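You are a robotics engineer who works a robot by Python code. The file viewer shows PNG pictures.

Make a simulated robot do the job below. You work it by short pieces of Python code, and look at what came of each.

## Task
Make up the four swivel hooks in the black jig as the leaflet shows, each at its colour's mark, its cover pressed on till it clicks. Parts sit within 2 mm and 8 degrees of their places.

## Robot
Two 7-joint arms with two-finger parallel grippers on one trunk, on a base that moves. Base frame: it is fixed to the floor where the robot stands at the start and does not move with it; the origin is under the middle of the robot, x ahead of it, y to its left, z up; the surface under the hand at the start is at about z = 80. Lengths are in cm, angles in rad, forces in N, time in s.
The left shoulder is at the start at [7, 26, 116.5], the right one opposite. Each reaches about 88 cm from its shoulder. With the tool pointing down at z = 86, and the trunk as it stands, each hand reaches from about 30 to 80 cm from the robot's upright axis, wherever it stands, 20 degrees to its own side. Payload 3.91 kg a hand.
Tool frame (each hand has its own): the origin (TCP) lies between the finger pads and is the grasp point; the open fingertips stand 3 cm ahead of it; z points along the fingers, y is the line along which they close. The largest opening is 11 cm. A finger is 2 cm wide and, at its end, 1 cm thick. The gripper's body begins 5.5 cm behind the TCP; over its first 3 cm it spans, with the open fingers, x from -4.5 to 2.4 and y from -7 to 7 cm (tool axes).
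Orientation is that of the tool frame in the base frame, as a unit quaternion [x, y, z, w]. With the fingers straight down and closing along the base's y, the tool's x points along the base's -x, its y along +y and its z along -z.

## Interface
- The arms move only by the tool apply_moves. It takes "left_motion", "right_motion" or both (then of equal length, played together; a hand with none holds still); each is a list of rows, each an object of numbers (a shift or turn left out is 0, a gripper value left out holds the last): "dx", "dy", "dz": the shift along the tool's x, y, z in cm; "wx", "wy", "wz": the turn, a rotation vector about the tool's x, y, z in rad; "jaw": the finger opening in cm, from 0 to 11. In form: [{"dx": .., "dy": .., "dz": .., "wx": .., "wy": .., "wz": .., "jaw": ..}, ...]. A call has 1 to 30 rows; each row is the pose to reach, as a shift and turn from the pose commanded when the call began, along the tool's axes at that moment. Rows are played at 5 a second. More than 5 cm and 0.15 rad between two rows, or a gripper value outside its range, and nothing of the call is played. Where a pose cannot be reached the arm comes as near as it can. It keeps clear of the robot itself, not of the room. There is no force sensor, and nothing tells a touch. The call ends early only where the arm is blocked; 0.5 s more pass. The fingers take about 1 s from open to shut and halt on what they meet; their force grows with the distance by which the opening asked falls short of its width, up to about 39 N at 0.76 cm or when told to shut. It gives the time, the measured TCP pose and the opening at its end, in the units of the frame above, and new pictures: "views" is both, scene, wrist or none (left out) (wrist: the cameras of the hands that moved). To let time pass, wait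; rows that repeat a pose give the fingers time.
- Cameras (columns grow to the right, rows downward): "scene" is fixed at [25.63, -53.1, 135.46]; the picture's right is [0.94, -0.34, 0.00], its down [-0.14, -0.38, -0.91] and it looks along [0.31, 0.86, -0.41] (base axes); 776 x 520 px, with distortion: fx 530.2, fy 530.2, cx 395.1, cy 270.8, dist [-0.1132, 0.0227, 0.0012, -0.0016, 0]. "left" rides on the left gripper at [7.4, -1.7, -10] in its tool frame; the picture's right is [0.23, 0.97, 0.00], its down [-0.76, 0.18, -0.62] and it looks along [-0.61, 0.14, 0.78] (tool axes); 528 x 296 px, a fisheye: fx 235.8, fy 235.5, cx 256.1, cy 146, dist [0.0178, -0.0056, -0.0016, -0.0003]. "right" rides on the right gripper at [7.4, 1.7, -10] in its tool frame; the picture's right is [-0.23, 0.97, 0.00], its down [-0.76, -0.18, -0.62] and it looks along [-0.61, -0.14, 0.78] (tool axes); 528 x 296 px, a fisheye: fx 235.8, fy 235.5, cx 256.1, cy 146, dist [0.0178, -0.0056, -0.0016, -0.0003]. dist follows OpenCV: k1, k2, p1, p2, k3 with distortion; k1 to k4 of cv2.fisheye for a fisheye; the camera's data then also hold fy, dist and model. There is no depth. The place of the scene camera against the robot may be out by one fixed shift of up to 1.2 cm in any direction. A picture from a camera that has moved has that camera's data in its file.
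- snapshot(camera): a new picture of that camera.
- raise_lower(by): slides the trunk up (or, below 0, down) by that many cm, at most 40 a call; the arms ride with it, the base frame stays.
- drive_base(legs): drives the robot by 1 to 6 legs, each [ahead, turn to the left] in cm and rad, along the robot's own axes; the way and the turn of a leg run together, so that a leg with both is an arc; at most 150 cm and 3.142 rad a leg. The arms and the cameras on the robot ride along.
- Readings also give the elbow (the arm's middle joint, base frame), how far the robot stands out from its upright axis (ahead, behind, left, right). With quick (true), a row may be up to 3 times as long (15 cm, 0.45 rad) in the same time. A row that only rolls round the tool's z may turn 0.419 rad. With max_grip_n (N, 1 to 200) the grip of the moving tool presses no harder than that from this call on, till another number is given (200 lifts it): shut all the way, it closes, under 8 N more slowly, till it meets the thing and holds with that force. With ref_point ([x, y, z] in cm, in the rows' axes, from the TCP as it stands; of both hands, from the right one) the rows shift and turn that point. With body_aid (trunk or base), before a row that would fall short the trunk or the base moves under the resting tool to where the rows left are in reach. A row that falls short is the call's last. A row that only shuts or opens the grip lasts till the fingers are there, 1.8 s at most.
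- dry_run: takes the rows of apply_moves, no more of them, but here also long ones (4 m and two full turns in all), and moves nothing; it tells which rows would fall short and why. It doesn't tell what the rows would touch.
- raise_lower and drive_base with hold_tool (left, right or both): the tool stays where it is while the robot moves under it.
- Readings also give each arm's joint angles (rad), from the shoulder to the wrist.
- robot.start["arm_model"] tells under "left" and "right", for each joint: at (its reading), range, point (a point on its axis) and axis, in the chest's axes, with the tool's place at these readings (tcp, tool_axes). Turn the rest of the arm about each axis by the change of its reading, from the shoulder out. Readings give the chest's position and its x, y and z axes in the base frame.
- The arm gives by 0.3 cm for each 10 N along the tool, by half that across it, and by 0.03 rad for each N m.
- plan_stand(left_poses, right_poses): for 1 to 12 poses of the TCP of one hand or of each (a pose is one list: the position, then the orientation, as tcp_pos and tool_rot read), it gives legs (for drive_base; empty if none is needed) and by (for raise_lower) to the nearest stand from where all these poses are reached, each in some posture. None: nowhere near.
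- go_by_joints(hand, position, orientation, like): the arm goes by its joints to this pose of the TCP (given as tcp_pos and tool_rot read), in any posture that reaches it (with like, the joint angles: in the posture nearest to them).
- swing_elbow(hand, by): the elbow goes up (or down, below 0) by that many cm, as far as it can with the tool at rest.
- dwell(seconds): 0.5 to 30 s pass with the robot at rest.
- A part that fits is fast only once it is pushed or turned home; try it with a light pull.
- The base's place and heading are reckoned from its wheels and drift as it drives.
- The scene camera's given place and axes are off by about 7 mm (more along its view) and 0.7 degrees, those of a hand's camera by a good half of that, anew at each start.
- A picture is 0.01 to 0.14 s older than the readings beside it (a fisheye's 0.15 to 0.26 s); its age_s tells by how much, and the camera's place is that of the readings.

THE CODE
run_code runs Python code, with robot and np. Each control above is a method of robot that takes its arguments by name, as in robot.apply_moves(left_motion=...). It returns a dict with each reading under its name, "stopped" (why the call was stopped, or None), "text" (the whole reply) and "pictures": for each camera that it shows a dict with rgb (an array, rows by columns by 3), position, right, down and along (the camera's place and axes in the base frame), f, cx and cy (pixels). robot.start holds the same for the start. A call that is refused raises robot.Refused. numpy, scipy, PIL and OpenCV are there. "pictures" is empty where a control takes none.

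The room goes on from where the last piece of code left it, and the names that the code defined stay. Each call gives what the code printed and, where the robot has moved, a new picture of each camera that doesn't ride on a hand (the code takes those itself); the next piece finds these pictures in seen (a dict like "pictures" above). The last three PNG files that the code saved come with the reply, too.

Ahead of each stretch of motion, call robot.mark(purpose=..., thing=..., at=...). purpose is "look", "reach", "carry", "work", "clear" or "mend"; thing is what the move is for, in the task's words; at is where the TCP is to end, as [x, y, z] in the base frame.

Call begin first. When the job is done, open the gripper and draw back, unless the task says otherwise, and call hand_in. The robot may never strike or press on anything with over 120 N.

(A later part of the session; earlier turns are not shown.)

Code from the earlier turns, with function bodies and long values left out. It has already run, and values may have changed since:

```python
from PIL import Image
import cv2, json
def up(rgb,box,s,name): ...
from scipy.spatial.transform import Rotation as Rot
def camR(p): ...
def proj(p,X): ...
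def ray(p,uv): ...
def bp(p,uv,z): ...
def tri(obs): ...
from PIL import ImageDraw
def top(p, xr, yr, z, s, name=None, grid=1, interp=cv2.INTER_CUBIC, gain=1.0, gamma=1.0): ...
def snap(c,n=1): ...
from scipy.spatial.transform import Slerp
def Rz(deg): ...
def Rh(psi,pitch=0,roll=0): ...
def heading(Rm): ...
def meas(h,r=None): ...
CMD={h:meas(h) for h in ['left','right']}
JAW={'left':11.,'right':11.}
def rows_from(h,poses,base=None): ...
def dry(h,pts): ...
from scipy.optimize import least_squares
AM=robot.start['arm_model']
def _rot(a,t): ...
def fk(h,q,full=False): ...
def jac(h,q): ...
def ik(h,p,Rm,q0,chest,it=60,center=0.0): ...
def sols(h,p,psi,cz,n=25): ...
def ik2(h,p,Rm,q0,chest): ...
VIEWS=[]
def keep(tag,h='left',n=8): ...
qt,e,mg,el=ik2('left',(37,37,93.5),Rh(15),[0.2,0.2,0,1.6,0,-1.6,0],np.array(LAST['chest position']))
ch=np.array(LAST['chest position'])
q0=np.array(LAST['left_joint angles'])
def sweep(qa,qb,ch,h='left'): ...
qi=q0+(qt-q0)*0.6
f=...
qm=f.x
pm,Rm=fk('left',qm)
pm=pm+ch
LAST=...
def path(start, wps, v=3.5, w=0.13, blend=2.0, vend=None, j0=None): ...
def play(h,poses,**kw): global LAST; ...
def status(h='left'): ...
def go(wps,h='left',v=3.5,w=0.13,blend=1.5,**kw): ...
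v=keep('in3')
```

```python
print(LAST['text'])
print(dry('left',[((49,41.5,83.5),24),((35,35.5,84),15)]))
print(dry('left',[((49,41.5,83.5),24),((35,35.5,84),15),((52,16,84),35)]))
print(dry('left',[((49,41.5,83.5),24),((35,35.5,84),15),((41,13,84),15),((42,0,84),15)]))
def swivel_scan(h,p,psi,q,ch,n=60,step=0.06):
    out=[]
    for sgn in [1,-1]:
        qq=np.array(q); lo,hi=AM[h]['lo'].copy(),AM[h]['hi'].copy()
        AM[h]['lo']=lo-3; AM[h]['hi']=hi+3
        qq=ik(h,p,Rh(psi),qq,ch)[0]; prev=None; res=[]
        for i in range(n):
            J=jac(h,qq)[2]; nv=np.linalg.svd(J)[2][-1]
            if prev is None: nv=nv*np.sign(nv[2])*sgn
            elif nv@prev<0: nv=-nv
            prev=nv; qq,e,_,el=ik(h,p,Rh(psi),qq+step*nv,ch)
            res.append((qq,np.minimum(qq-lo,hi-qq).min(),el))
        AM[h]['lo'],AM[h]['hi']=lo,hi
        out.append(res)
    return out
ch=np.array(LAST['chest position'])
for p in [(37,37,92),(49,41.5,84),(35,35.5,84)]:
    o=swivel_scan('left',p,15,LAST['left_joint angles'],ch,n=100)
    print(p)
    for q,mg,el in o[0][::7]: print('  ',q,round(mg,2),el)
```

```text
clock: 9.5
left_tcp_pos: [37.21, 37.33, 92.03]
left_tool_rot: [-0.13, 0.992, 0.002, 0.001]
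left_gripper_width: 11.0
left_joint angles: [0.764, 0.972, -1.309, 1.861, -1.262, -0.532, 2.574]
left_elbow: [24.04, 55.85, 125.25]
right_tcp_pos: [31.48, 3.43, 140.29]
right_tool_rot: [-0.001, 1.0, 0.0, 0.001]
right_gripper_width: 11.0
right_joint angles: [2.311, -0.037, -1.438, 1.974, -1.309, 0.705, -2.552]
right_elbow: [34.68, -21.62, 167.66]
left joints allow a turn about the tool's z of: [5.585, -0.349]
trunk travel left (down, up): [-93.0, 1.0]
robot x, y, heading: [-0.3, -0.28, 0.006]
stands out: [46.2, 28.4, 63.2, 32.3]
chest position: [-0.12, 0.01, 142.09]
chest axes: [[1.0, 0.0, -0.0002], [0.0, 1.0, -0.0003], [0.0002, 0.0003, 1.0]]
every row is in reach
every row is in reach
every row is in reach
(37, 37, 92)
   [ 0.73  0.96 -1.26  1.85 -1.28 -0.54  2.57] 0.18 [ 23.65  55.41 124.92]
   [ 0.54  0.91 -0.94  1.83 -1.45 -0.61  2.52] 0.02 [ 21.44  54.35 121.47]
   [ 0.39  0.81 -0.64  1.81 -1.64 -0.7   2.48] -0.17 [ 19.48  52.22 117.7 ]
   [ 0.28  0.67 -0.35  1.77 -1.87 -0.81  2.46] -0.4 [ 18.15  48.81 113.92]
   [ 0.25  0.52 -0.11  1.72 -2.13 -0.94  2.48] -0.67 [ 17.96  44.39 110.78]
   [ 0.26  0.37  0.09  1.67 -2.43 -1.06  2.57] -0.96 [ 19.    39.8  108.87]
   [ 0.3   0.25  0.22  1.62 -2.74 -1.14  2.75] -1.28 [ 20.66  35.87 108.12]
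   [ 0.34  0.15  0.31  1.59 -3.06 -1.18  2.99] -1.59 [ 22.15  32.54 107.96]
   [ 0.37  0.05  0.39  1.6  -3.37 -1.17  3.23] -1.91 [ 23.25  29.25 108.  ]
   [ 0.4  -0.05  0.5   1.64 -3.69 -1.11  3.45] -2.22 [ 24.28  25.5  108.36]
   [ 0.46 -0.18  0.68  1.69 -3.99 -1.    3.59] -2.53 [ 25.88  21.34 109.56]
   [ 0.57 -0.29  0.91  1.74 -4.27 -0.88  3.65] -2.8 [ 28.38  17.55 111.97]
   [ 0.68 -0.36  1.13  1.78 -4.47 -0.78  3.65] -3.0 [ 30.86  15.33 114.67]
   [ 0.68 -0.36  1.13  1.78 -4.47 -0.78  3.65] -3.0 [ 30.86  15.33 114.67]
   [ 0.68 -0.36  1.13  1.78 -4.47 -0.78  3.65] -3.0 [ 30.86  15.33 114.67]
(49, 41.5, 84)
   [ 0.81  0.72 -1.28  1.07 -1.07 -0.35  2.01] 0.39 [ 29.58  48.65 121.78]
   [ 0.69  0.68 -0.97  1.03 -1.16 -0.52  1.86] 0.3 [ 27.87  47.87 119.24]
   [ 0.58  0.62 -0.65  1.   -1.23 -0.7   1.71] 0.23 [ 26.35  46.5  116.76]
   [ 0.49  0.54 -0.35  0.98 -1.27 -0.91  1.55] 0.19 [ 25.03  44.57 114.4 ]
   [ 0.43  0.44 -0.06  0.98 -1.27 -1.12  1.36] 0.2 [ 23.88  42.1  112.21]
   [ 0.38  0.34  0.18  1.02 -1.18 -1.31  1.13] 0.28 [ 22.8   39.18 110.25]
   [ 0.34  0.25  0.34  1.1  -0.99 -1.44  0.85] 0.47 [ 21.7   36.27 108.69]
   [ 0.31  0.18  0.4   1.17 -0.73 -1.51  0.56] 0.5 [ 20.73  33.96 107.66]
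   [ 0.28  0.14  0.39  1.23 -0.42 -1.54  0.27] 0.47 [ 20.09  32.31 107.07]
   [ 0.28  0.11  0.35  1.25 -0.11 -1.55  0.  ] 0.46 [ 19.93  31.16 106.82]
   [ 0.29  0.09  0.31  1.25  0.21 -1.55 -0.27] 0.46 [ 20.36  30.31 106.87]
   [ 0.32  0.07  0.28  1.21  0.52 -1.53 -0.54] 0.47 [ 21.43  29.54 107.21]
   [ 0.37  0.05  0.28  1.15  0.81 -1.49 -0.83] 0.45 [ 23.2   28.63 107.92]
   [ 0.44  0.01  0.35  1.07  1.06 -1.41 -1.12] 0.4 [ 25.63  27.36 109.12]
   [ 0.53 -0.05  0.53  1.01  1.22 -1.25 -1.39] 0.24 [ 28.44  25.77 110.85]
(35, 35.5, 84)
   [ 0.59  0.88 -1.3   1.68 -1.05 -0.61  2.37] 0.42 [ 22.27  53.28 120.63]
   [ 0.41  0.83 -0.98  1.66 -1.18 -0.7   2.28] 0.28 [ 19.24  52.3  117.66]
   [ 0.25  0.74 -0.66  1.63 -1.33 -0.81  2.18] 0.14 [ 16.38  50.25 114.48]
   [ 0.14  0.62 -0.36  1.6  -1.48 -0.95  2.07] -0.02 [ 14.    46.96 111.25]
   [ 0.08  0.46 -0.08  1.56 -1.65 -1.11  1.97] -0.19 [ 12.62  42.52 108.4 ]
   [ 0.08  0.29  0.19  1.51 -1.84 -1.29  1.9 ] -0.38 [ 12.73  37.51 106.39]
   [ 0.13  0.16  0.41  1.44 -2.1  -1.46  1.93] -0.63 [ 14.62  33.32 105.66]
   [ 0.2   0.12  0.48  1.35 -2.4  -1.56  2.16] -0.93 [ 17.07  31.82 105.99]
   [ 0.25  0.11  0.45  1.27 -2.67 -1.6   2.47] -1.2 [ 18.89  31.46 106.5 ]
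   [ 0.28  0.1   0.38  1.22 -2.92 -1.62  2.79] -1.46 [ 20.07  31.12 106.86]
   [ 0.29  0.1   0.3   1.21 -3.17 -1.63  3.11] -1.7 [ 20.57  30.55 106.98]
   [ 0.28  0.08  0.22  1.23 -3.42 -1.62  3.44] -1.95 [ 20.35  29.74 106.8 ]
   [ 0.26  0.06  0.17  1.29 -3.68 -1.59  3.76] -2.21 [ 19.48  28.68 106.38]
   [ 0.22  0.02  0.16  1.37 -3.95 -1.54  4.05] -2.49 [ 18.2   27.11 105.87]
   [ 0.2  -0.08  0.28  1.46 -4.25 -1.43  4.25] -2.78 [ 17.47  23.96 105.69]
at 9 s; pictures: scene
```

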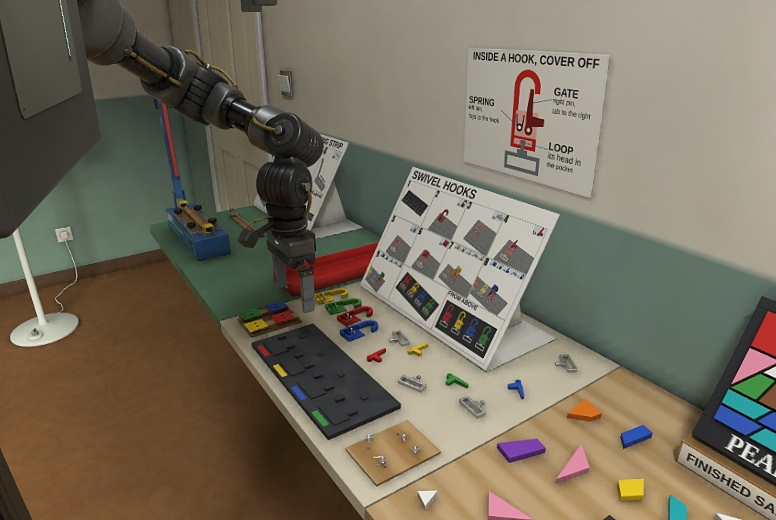

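```python
# nominal camera in tool frame (from many readings)
def tool_from_pic(p): 
    Rc=camR(p); U,_,Vt=np.linalg.svd(Rc); return U@Vt
CN={}
for h in ['left','right']:
    Ms=[tool_from_pic(v)@v['R'] for v in VIEWS if v['hand']==h]; ts=[v['R'].T@(v['position']-v['tcp']) for v in VIEWS if v['hand']==h]
    with np.printoptions(precision=4): print(np.mean(Ms,0),np.array(ts))
a=np.array([-7.4,1.7,9.5]); 
for v in VIEWS:
    if v['hand']=='left':
        with np.printoptions(precision=4): print(v['tag'],(tool_from_pic(v)@v['R']).ravel())
v=VIEWS[-1]
def t2w(v,X): return v['tcp']+np.asarray(X)@v['R'].T
tips=np.array([[1,-5.5,3],[-1,-5.5,3],[1,5.5,3],[-1,5.5,3]])
print(proj(v,t2w(v,tips)))
def crop(rgb,c,hw,s,pts=None,lines=None,hh=None,gain=1,gamma=1,ticks=True):
    hh=hh or hw
    x0,y0=int(c[0]-hw),int(c[1]-hh); W,H=2*hw*s,2*hh*s
    M=np.array([[1/s,0,x0-0.5+0.5/s],[0,1/s,y0-0.5+0.5/s]])
    im=cv2.warpAffine(rgb,M,(W,H),flags=cv2.INTER_CUBIC|cv2.WARP_INVERSE_MAP)
    if gain!=1 or gamma!=1: im=np.clip(255*(im/255.*gain)**gamma,0,255).astype(np.uint8)
    I=Image.fromarray(im); D=ImageDraw.Draw(I,'RGBA')
    f=lambda q:((q[0]-x0+0.5)*s-0.5,(q[1]-y0+0.5)*s-0.5)
    if ticks:
        for x in range((x0//10+1)*10,x0+2*hw,10): u=f((x,0))[0]; D.line([u,0,u,8],fill=(255,0,255)); D.text((u+2,8),str(x),fill=(255,0,255))
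        for y in range((y0//10+1)*10,y0+2*hh,10): u=f((0,y))[1]; D.line([0,u,8,u],fill=(255,0,255)); D.text((10,u-5),str(y),fill=(255,0,255))
    for q in (pts if pts is not None else []):
        u,w=f(q); D.line([u-4,w,u+4,w],fill=(0,255,255)); D.line([u,w-4,u,w+4],fill=(0,255,255))
    for L in (lines or []):
        col=(0,255,255,170)
        if isinstance(L,tuple): L,col=L
        D.line([f(q) for q in L],fill=col)
    return I
def hcat(Is,name=None):
    W=sum(i.width for i in Is); H=max(i.height for i in Is); O=Image.new('RGB',(W,H)); x=0
    for i in Is: O.paste(i,(x,0)); x+=i.width
    if name: O.save(name)
    return O
def vcat(Is,name=None):
    W=max(i.width for i in Is); H=sum(i.height for i in Is); O=Image.new('RGB',(W,H)); y=0
    for i in Is: O.paste(i,(0,y)); y+=i.height
    if name: O.save(name)
    return O
w=VIEWS[-2]; uv=proj(v,t2w(v,tips))
hcat([crop(w['rgb'],(160,100),30,11,uv),crop(w['rgb'],(352,135),30,11,uv)],'z1.png')
crop(v['rgb'],(255,160),90,8,hh=48).save('z2.png')
crop(v['rgb'],(355,62),65,9).save('z3.png')
```

```text
[[ 0.2258  0.9742 -0.0003]
 [-0.7615  0.1763 -0.6238]
 [-0.6076  0.1411  0.7816]] [[  7.3335  -1.7854  -9.9654]
 [  7.2937  -1.8154 -10.0154]
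 [  7.2315  -1.8149 -10.0419]
 [  7.5409  -1.8671 -10.1659]]
[[-0.2299  0.9732  0.0003]
 [-0.762  -0.1798 -0.6222]
 [-0.6054 -0.1432  0.7829]] [[ 7.2969  1.6446 -9.9346]]
start [ 0.2262  0.9741  0.0014 -0.7606  0.1775 -0.6245 -0.6086  0.1402  0.781 ]
in1 [ 0.2259  0.9741 -0.001  -0.7607  0.1758 -0.6248 -0.6085  0.1419  0.7808]
in2 [ 0.2256  0.9742 -0.001  -0.7629  0.176  -0.6221 -0.6059  0.1412  0.7829]
in3 [ 0.2254  0.9743 -0.0008 -0.7617  0.1757 -0.6236 -0.6075  0.1411  0.7817]
[[175.15  83.78]
 [173.83 110.84]
 [339.88 117.59]
 [328.66 140.34]]
at 9 s; pictures: z1.png, z2.png, z3.png
```

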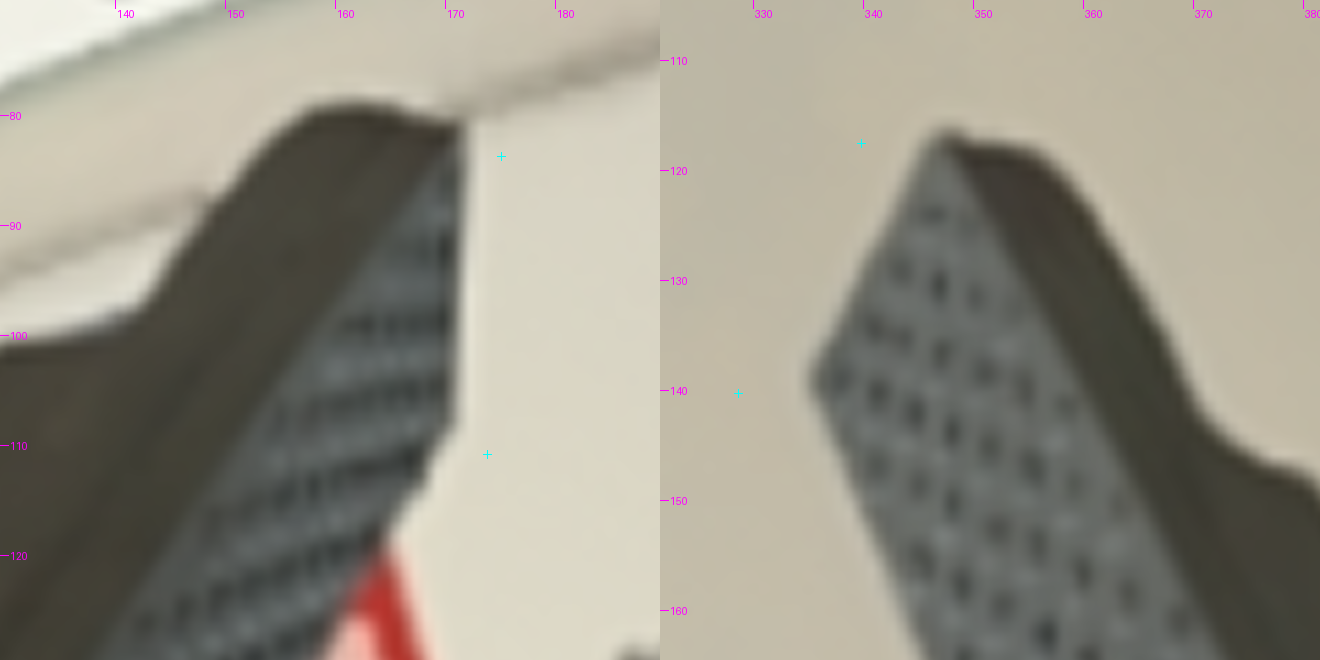

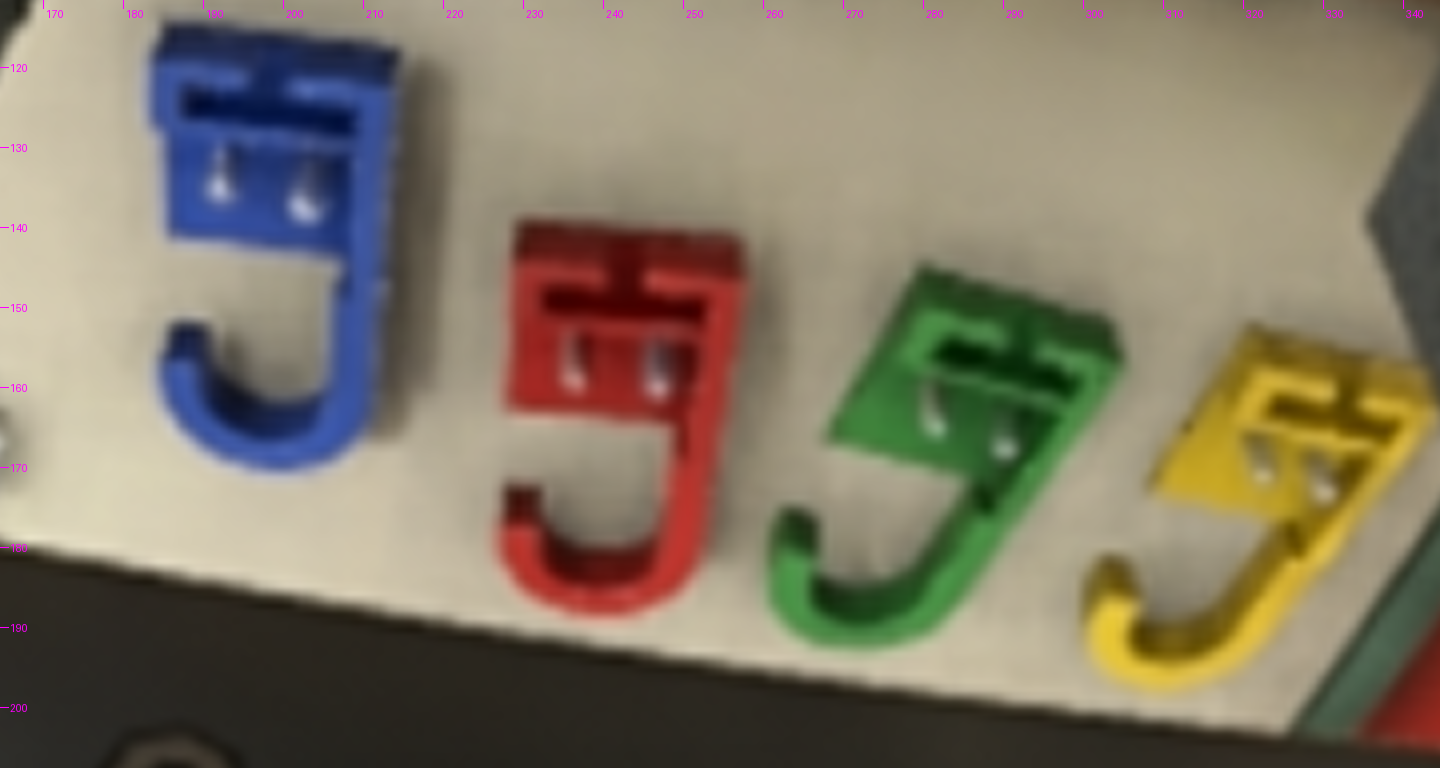

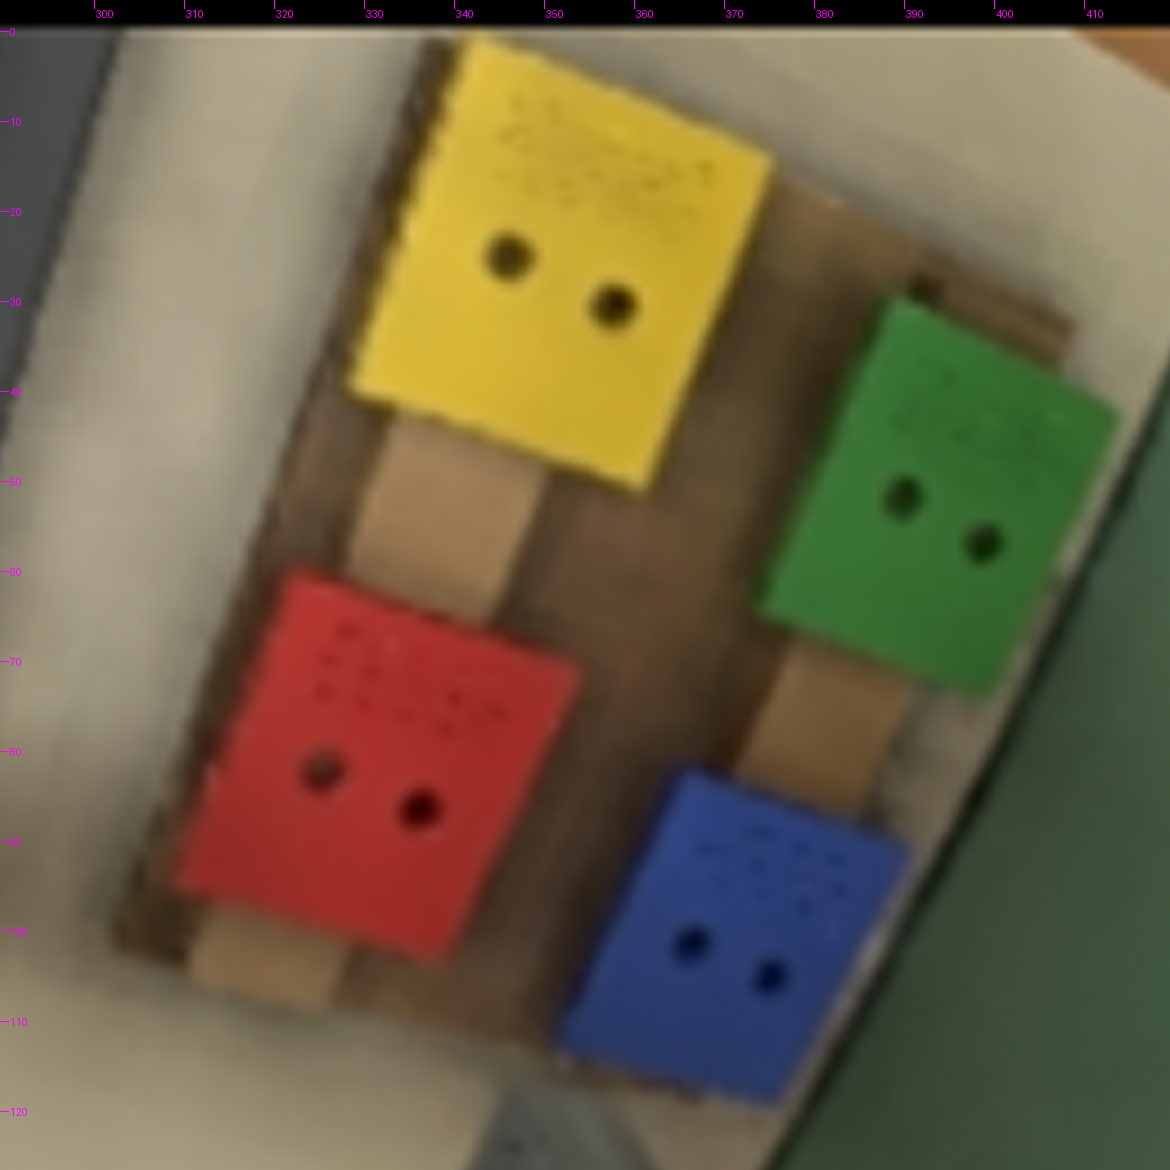

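```python
v=VIEWS[-1]; print(v['position'],snap('left')['position'])
p,Rm=fk('left',np.array(LAST['left_joint angles'])); print(p@np.array(LAST['chest axes'])+LAST['chest position'])
for z in [80,81]:
    print(z,bp(v,[(229.3,139),(257.3,141.3),(228.5,145),(257.8,147),(227.5,163),(239,188.7)],z))
a=top(v,(43,55),(37,46),80,60,None,1); b=top(v,(43,55),(37,46),81,60,None,1); hcat([a,b],'z1.png')
top(v,(31,43),(22,41),80.7,60,'z2.png',1,gain=2.0)
```

```text
[ 30.39  33.54 102.17] [ 30.39  33.54 102.17]
[36.95 37.16 92.06]
80 [[46.61 38.66 80.  ]
 [45.38 41.75 80.  ]
 [47.49 38.94 80.  ]
 [46.12 42.22 80.  ]
 [50.28 40.02 80.  ]
 [54.15 43.47 80.  ]]
81 [[45.88 38.43 81.  ]
 [44.7  41.38 81.  ]
 [46.72 38.7  81.  ]
 [45.41 41.82 81.  ]
 [49.38 39.73 81.  ]
 [53.08 43.03 81.  ]]
at 9 s; pictures: z1.png, z2.png
```

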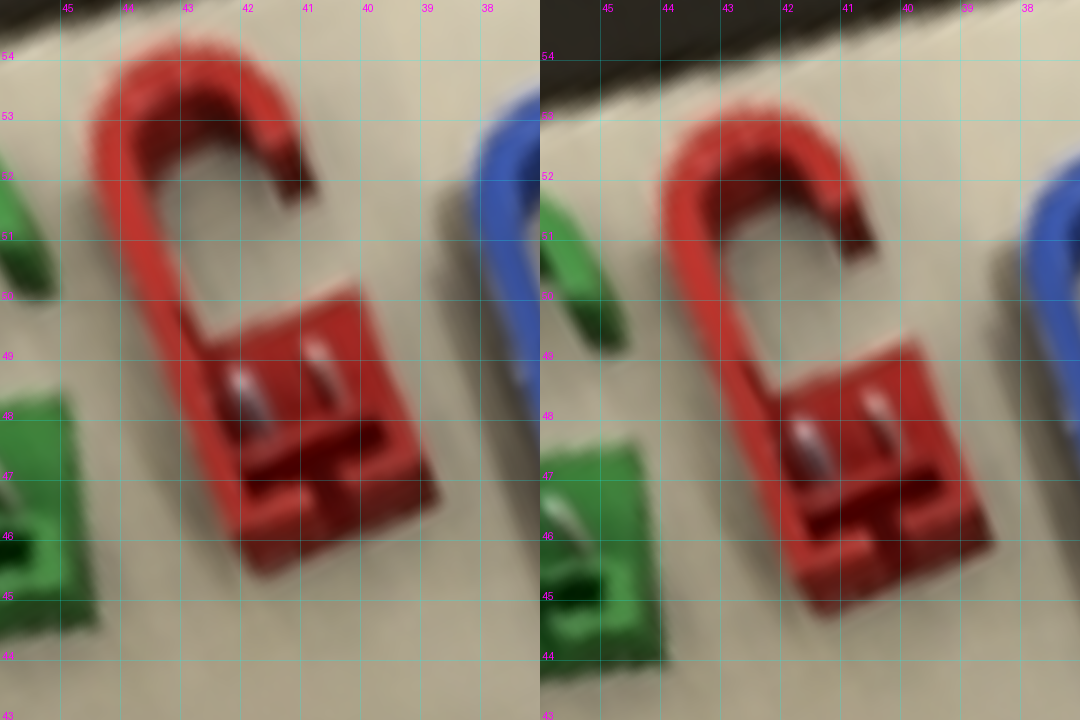

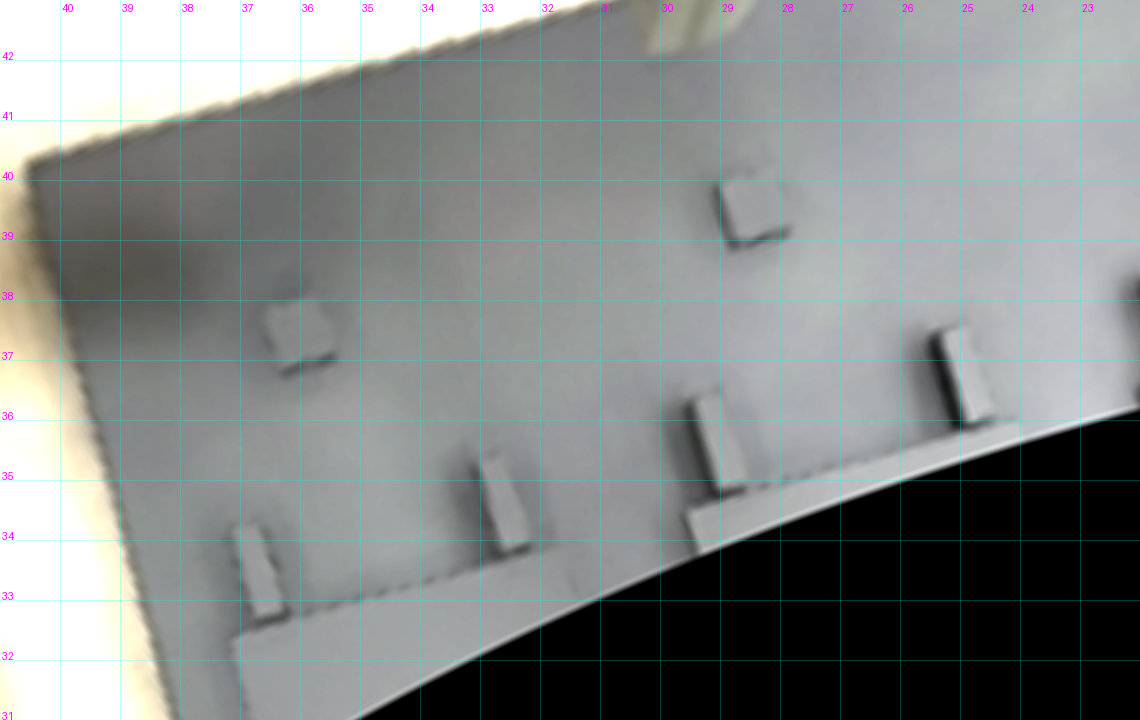

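```python
robot.mark(purpose='reach',thing='red hook body',at=[46.6,40.4,86.3])
go([((46.6,40.4,86.3),21.7,5.0)],v=2.5)
v=keep('bodyR_h1',n=12); up(v['rgb'],(0,0,528,296),3,'z1.png')
tips=np.array([[1,-2.5,3],[-1,-2.5,3],[1,2.5,3],[-1,2.5,3]])
crop(v['rgb'],(252,115),75,9,proj(v,t2w(v,tips)),hh=65).save('z2.png')
print(v['R'].T@(v['position']-v['tcp']))
```

```text
t 11.2 tcp [46.71 40.44 86.42] head 21.68 meas-cmd [0.11 0.04 0.12] rot [ 0.2   0.16 -0.02] jaw 5.03 q [ 0.82  0.8  -1.32  1.3  -1.12 -0.39  2.29] chest [0.06, 0.05, 141.88]
[  7.39  -1.79 -10.03]
at 11 s; pictures: scene, z1.png, z2.png
```

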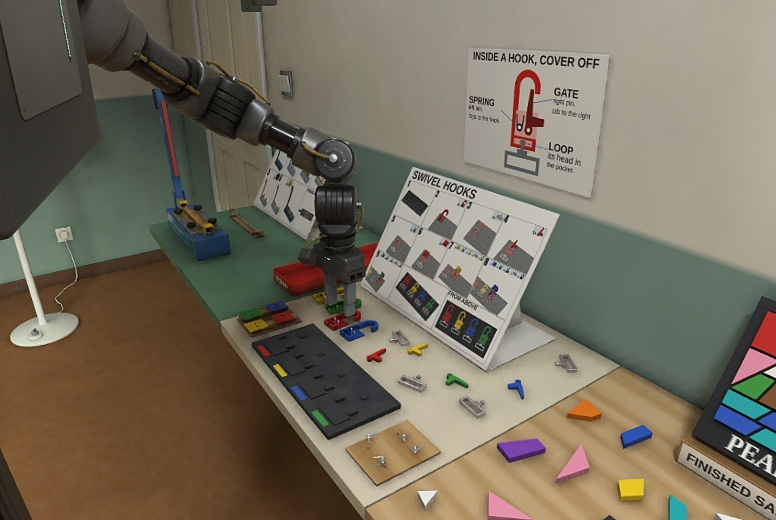

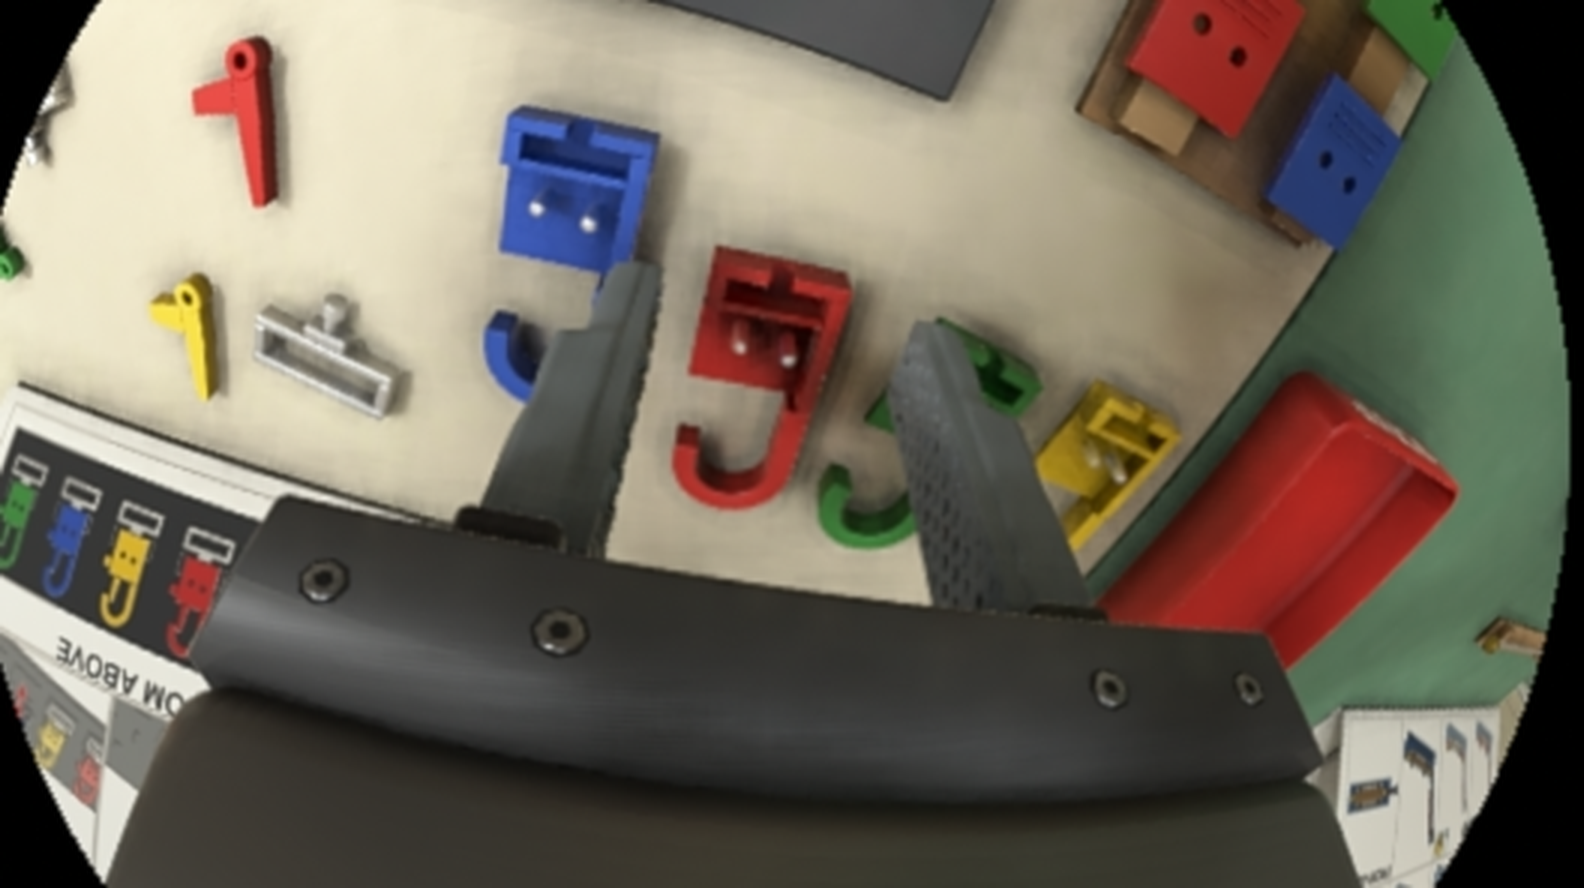

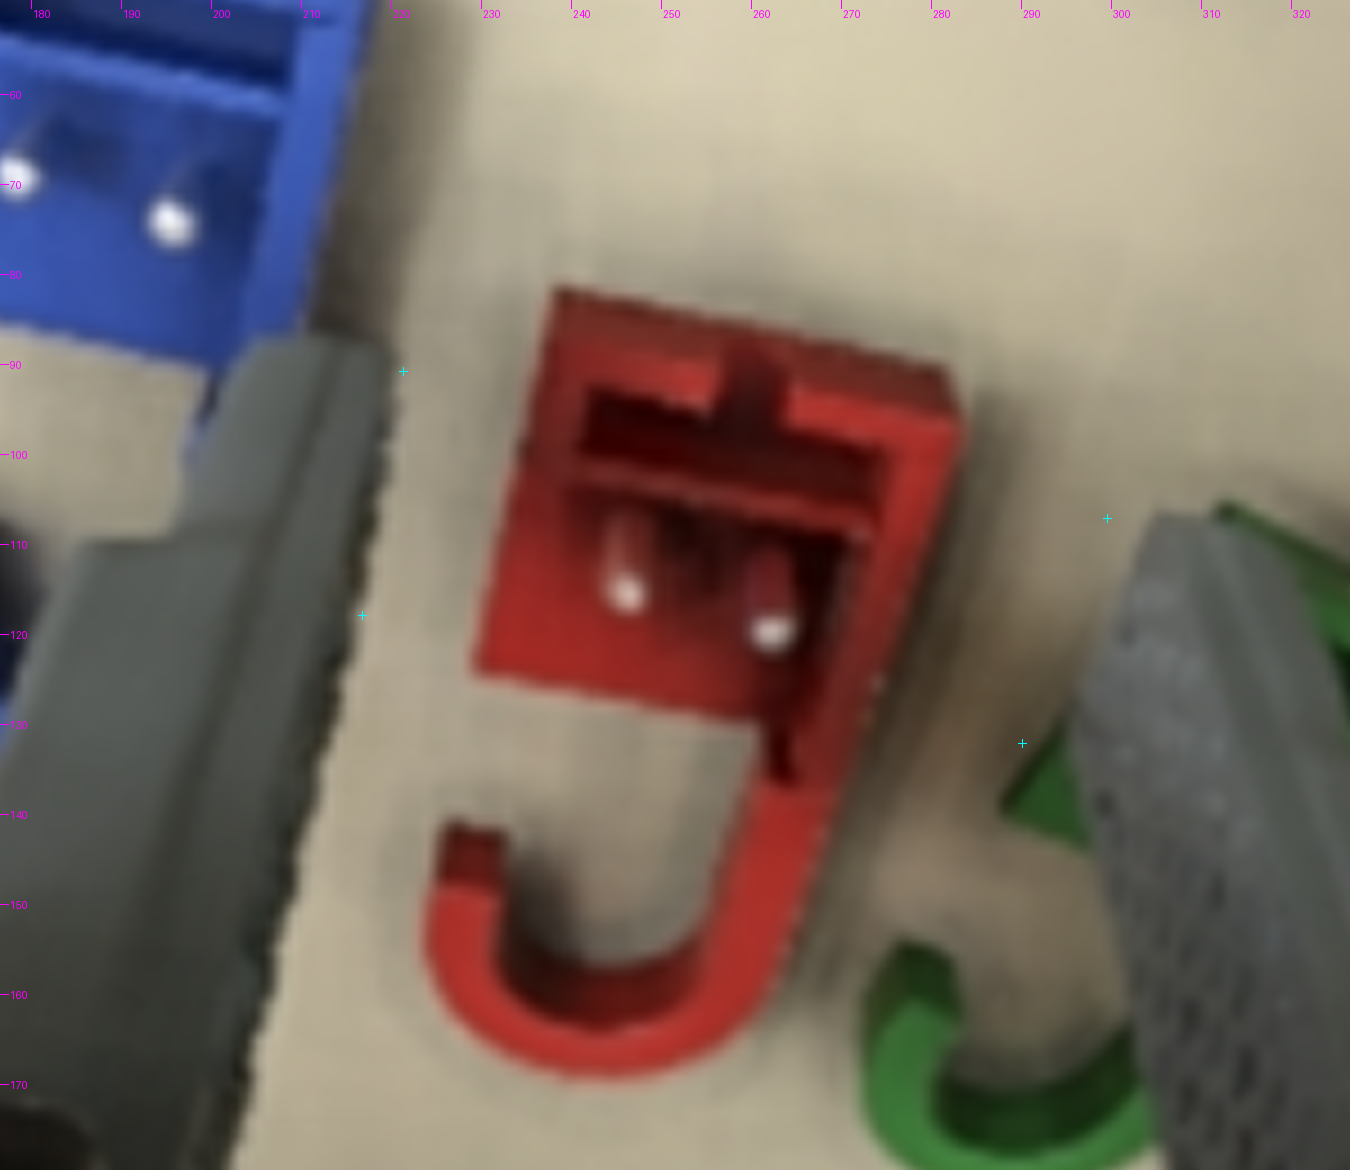

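```python
import time, os, shutil
print(os.cpu_count(), shutil.which('gcc'))
try:
    import numba; print('numba')
except Exception as e: print(e)
a=np.array([-7.4,1.7,9.5])
RCN=np.array([[0.2262,0.9741,0],[-0.7615,0.1765,-0.6236],[-0.6075,0.1411,0.7817]]); U,_,Vt=np.linalg.svd(RCN); RCN=U@Vt
TCN=np.array([7.36,-1.74,-10.0])
HE=np.zeros(6)
def set_prior(v):
    R2=RCN.T@tool_from_pic(v); R2=R2.T   # tool axes from camera reading
    Rm=Rot.from_matrix([v['R'],R2]).mean().as_matrix()
    t=(v['tcp']+(v['position']-Rm@TCN))/2
    v['t0']=t; v['R0']=Rm; v.setdefault('d',np.zeros(6))
for v in VIEWS:
    if v['hand']=='left': set_prior(v)
def tpose(v,d=None):
    d=v['d'] if d is None else d
    return v['t0']+d[:3],Rot.from_rotvec(d[3:]).as_matrix()@v['R0']
def cam(v,d=None,he=None):
    he=HE if he is None else he
    t,Rm=tpose(v,d); Rc=RCN@Rot.from_rotvec(he[3:]).as_matrix().T@Rm.T
    c=dict(rgb=v['rgb'],f=v['f'],fy=v['fy'],cx=v['cx'],cy=v['cy'],dist=v['dist'],model=v['model'])
    c.update(position=t+Rm@(TCN+he[:3]),right=Rc[0],down=Rc[1],along=Rc[2]); return c
def tcam(v,he=None):
    w=dict(v); w['t0']=np.zeros(3); w['R0']=np.eye(3); return cam(w,np.zeros(6),he)
V={v['tag']:v for v in VIEWS if v['hand']=='left'}
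OB={'in3':{'rh1':(325.3,82.3),'rh2':(336.1,86.3),'bh1':(366.3,101.3),'bh2':(375,105),'r1':(229.3,139.0),'r2':(257.3,141.3),'r3':(227.5,162.8),'rp1':(236.3,158.8),'rp2':(246.8,159.8),'bp1':(192,135),'bp2':(202.8,137.2),'b3':(185.3,141.3),'b1':(185,114),'b2':(214.5,117.7),'j':(272.3,106.8)},
'bodyR_h1':{'r1':(238,81.2),'r2':(281.5,90.2),'r3':(229,124.2),'rp1':(246.2,115.4),'rp2':(262.2,119.6),'bp1':(178.3,69),'bp2':(195.5,74.1),'b3':(166.3,83),'b1':(172.7,35),'b2':(219.5,44.3),'rh1':(400.3,7.7),'rh2':(412.3,18.3),'bh1':(441.5,53),'bh2':(449.5,61.3),'j':(315.3,33)}}
for k in OB['in3']:
    X,res=tri([(cam(V[t]),OB[t][k]) for t in OB]); print(k,X,res)
tc=tcam(V['in3'])
def fres(x):
    Pn=np.array([[x[0],x[1]-s*0,x[2]] for s in [0]])
    out=[]
    for j,s,xx,uv in [(11,-1,1,(171.8,80.5)),(11,-1,-1,(170.7,108)),(11,1,1,(346.8,116)),(11,1,-1,(334.8,139)),(5.03,-1,1,(220,88)),(5.03,1,1,(304.8,106.3)),(5.03,1,-1,(295,131))]:
        out+=list(proj(tc,[x[0]+xx*x[4],x[1]+s*(j/2+x[3]),x[2]])-uv)
    return np.array(out)
f=least_squares(fres,[0,0,3,0,1]); print(f.x,f.fun)
```

```text
2 None
No module named 'numba'
rh1 [35.11 44.06 81.07] [array([1.48, 1.28]), array([-1.97, -2.06])]
rh2 [34.88 45.31 81.09] [array([1.5 , 1.44]), array([-1.95, -2.25])]
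bh1 [34.48 49.43 81.1 ] [array([1.41, 1.84]), array([-1.75, -2.66])]
bh2 [34.25 50.63 81.18] [array([1.34, 1.89]), array([-1.63, -2.68])]
r1 [47.3  39.   79.08] [array([0.5 , 0.17]), array([-0.75, -0.34])]
r2 [45.87 42.17 79.33] [array([0.74, 0.48]), array([-1.06, -0.85])]
r3 [51.42 40.57 78.7 ] [array([0.82, 0.36]), array([-1.18, -0.67])]
rp1 [49.05 40.91 80.07] [array([0.99, 0.54]), array([-1.45, -0.99])]
rp2 [48.64 42.19 80.03] [array([1.07, 0.76]), array([-1.54, -1.32])]
bp1 [48.94 34.52 79.05] [array([-0.32,  0.03]), array([0.5 , 0.02])]
bp2 [48.63 35.9  79.01] [array([-0., -0.]), array([0., 0.])]
b3 [51.14 34.06 78.08] [array([-0.38,  0.06]), array([ 0.58, -0.03])]
b1 [46.93 32.74 78.32] [array([-0.38,  0.05]), array([0.58, 0.01])]
b2 [45.71 36.26 78.39] [array([0.33, 0.05]), array([-0.5 , -0.14])]
j [40.7  41.24 79.64] [array([0.72, 0.42]), array([-1.03, -0.77])]
[0.27 0.15 2.72 0.13 0.98] [-0.02 -0.5  -0.13 -0.33 -0.45  0.4  -0.07  0.36  0.21  0.26  0.17 -0.2   0.16  0.06]
at 11 s; pictures: none, as the robot has not moved
```

```python
crop(V['start']['rgb'],(190,60),100,7,hh=62).save('z1.png')
crop(V['in1']['rgb'],(195,40),85,8,hh=42).save('z2.png')
crop(V['bodyR_h1']['rgb'],(90,75),55,9,hh=70).save('z3.png')
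```

```text
at 11 s; pictures: z1.png, z2.png, z3.png
```

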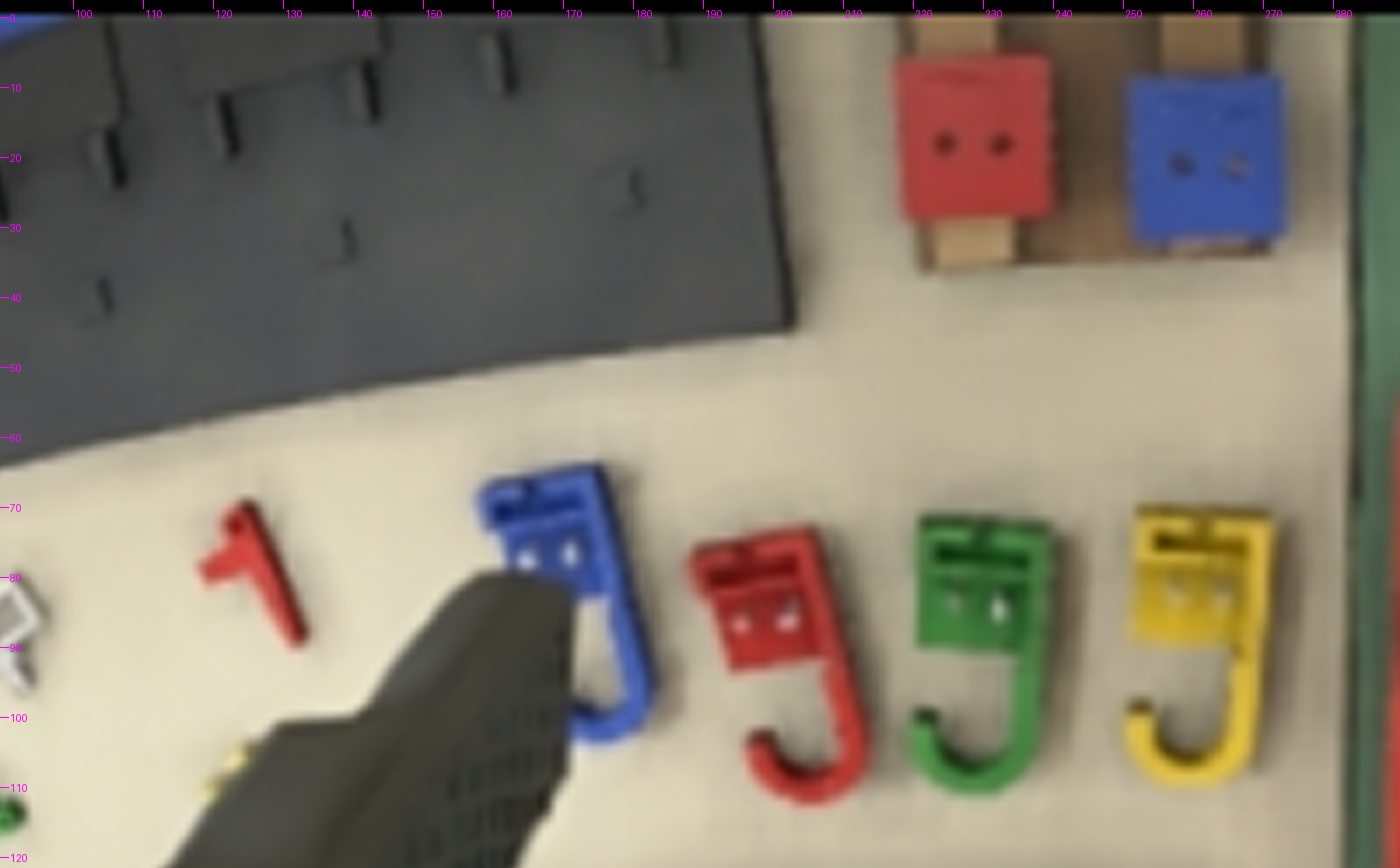

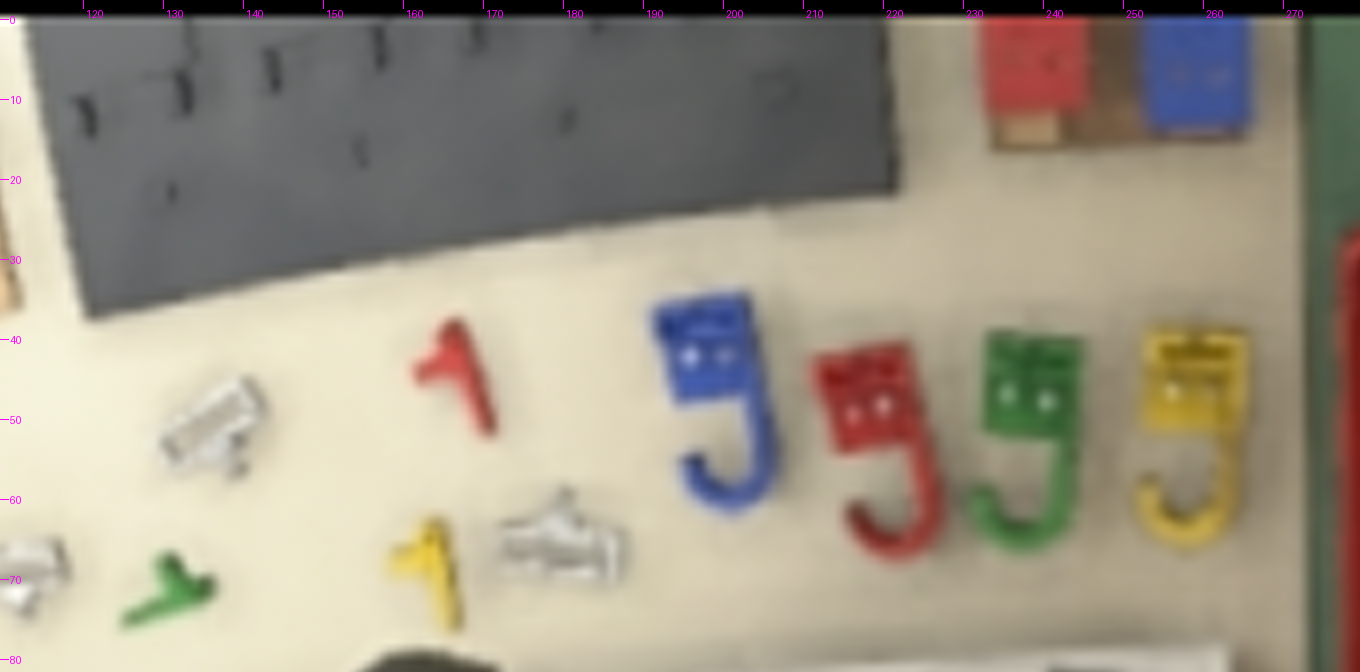

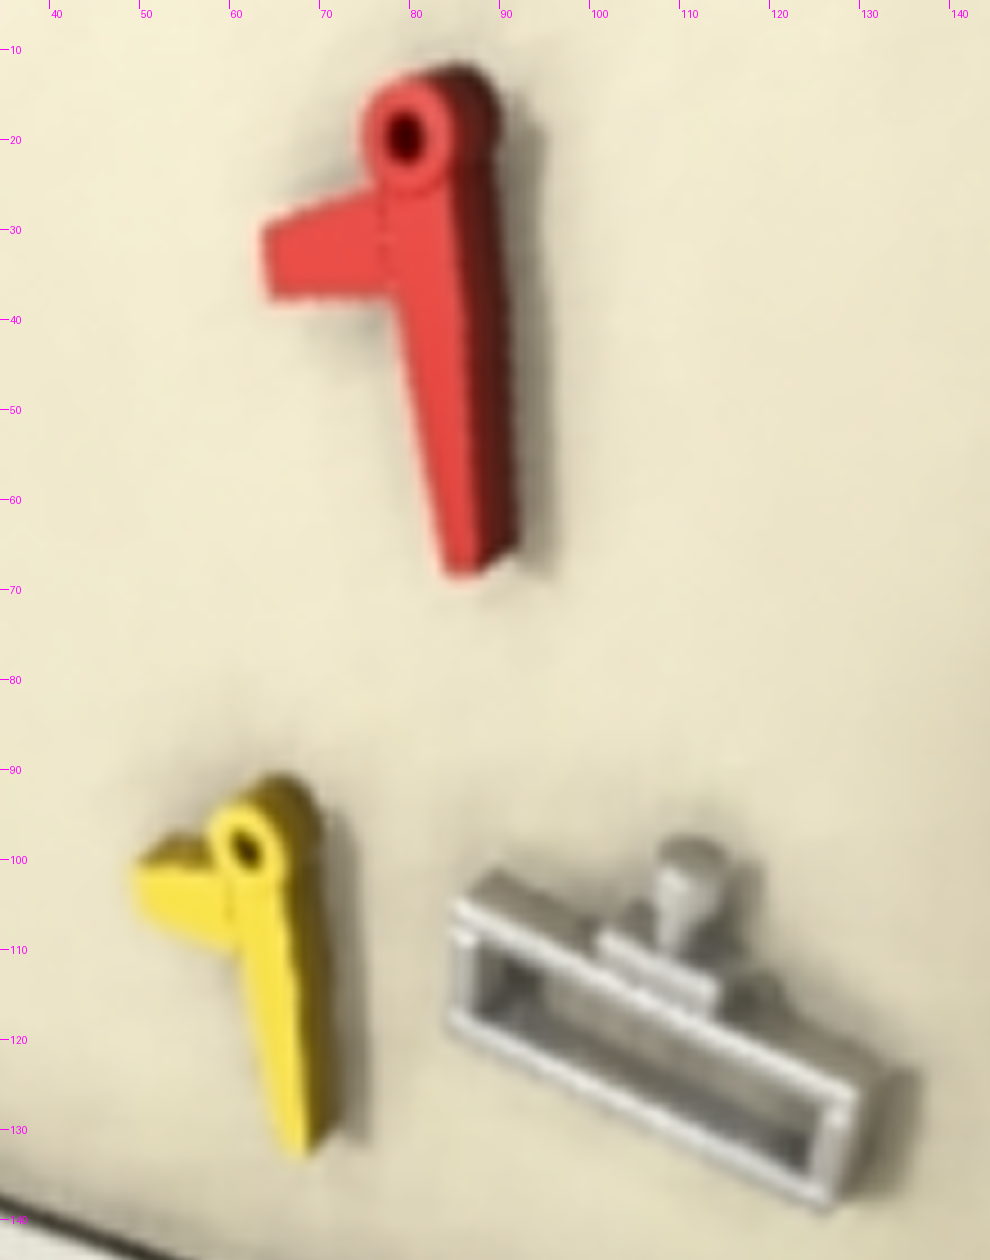

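```python
OB['start']={'rh1':(224.6,18),'rh2':(232.6,18.2),'bh1':(258.4,21),'bh2':(266.2,21.2),'j':(202.2,44.7),'rp1':(195.4,86.4),'rp2':(202.1,85.4),'bp1':(164.9,77.5),'bp2':(171,76.5),'r3':(193.7,93.6),'gr':(123.2,72),'jr':(66.5,70.3),'gp1':(226,83.2),'gp2':(232.3,84.2)}
OB['in1']={'j':(221.5,22),'jr':(120.3,37.8),'rp1':(216.3,49.3),'rp2':(220.1,48.2),'bp1':(195.9,42.1),'bp2':(200.2,42),'r3':(214,54.4),'b3':(193.8,48.3),'gp1':(235.6,46.7),'gp2':(240.4,47.7)}
OB['in3'].update({'gp1':(281.5,164.2),'gp2':(290.4,167.3),'jr':(30.2,75),'gr':(123.3,104.6)})
OB['bodyR_h1'].update({'gr':(79.5,19.6)})
keys=sorted({k for t in OB for k in OB[t]}); tags=list(OB)
X0=np.array([tri([(cam(V[t]),OB[t][k]) for t in OB if k in OB[t]])[0] for k in keys])
FO=[(11,-1,1,(171.8,80.5)),(11,-1,-1,(170.7,108)),(11,1,1,(346.8,116)),(11,1,-1,(334.8,139)),(5.03,-1,1,(220,88)),(5.03,1,1,(304.8,106.3)),(5.03,1,-1,(295,131))]
def res(x,usef=True):
    he=x[:6]; D=x[6:6+6*len(tags)].reshape(-1,6); fp=x[6+6*len(tags):9+6*len(tags)]; X=x[9+6*len(tags):].reshape(-1,3); out=[he[:3]/0.4,he[3:]/0.007]
    for t,d in zip(tags,D):
        c=cam(V[t],d,he); ks=list(OB[t]); out.append(((proj(c,X[[keys.index(k) for k in ks]])-np.array([OB[t][k] for k in ks]))/0.35).ravel()); out+= [d[:3]/0.08,d[3:]/0.002]
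    tc=tcam(V['in3'],he)
    for j,s,xx,uv in FO: out.append((proj(tc,[xx*fp[2],s*(j/2+fp[1]),fp[0]])-uv)/0.4*usef)
    out.append((fp-[3,0,1])/[0.3,0.2,0.05])
    return np.concatenate(out)
for usef in [0,1]:
    f=least_squares(res,np.r_[np.zeros(6+6*len(tags)),3,0,1,X0.ravel()],args=(usef,),loss='soft_l1'); x=f.x
    cov=np.linalg.inv(f.jac.T@f.jac); sd=np.sqrt(np.diag(cov))
    print('cost',f.cost,len(f.fun),'he',x[:3],np.degrees(x[3:6]),'sd',sd[:3],np.degrees(sd[3:6]),'finger',x[6+6*len(tags):9+6*len(tags)])
    for t,d in zip(tags,x[6:].reshape(-1)[:6*len(tags)].reshape(-1,6)): print(t,d[:3],np.degrees(d[3:]))
for k,X in zip(keys,x[9+6*len(tags):].reshape(-1,3)): print(k,X)
```

```text
cost 47.75544150901463 165 he [0.17 0.09 0.01] [ 0.11 -0.25 -0.09] sd [0.39 0.36 0.4 ] [0.23 0.25 0.38] finger [ 3. -0.  1.]
in3 [0.3  0.08 0.21] [0.01 0.03 0.05]
bodyR_h1 [-0.08 -0.1  -0.13] [ 0.08 -0.1  -0.02]
start [ 0.01  0.01 -0.02] [-0.03  0.01 -0.01]
in1 [-0.03 -0.01  0.01] [-0.04  0.05 -0.01]
cost 50.91440149788933 165 he [-0.17 -0.12  0.2 ] [-0.   -0.38  0.2 ] sd [0.08 0.06 0.28] [0.19 0.25 0.16] finger [2.89 0.13 0.98]
in3 [0.26 0.06 0.2 ] [0.01 0.03 0.05]
bodyR_h1 [-0.11 -0.2  -0.11] [ 0.08 -0.1  -0.02]
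start [ 0.02  0.04 -0.02] [-0.   -0.01 -0.  ]
in1 [-0.04 -0.01  0.01] [-0.04  0.07 -0.01]
b1 [46.5  32.81 79.86]
b2 [45.37 36.05 79.96]
b3 [49.95 34.04 80.24]
bh1 [34.99 48.94 81.48]
bh2 [34.75 50.13 81.52]
bp1 [48.05 34.45 81.01]
bp2 [47.7  35.68 81.1 ]
gp1 [47.13 45.77 81.05]
gp2 [47.04 47.   81.12]
gr [48.68 25.06 79.97]
j [40.89 40.68 80.78]
jr [48.88 10.97 81.3 ]
r1 [46.71 38.5  80.83]
r2 [45.57 41.47 80.75]
r3 [50.67 40.03 80.22]
rh1 [35.6  43.65 81.55]
rh2 [35.38 44.88 81.53]
rp1 [48.63 40.43 81.26]
rp2 [48.21 41.58 81.27]
at 11 s; pictures: none, as the robot has not moved
```

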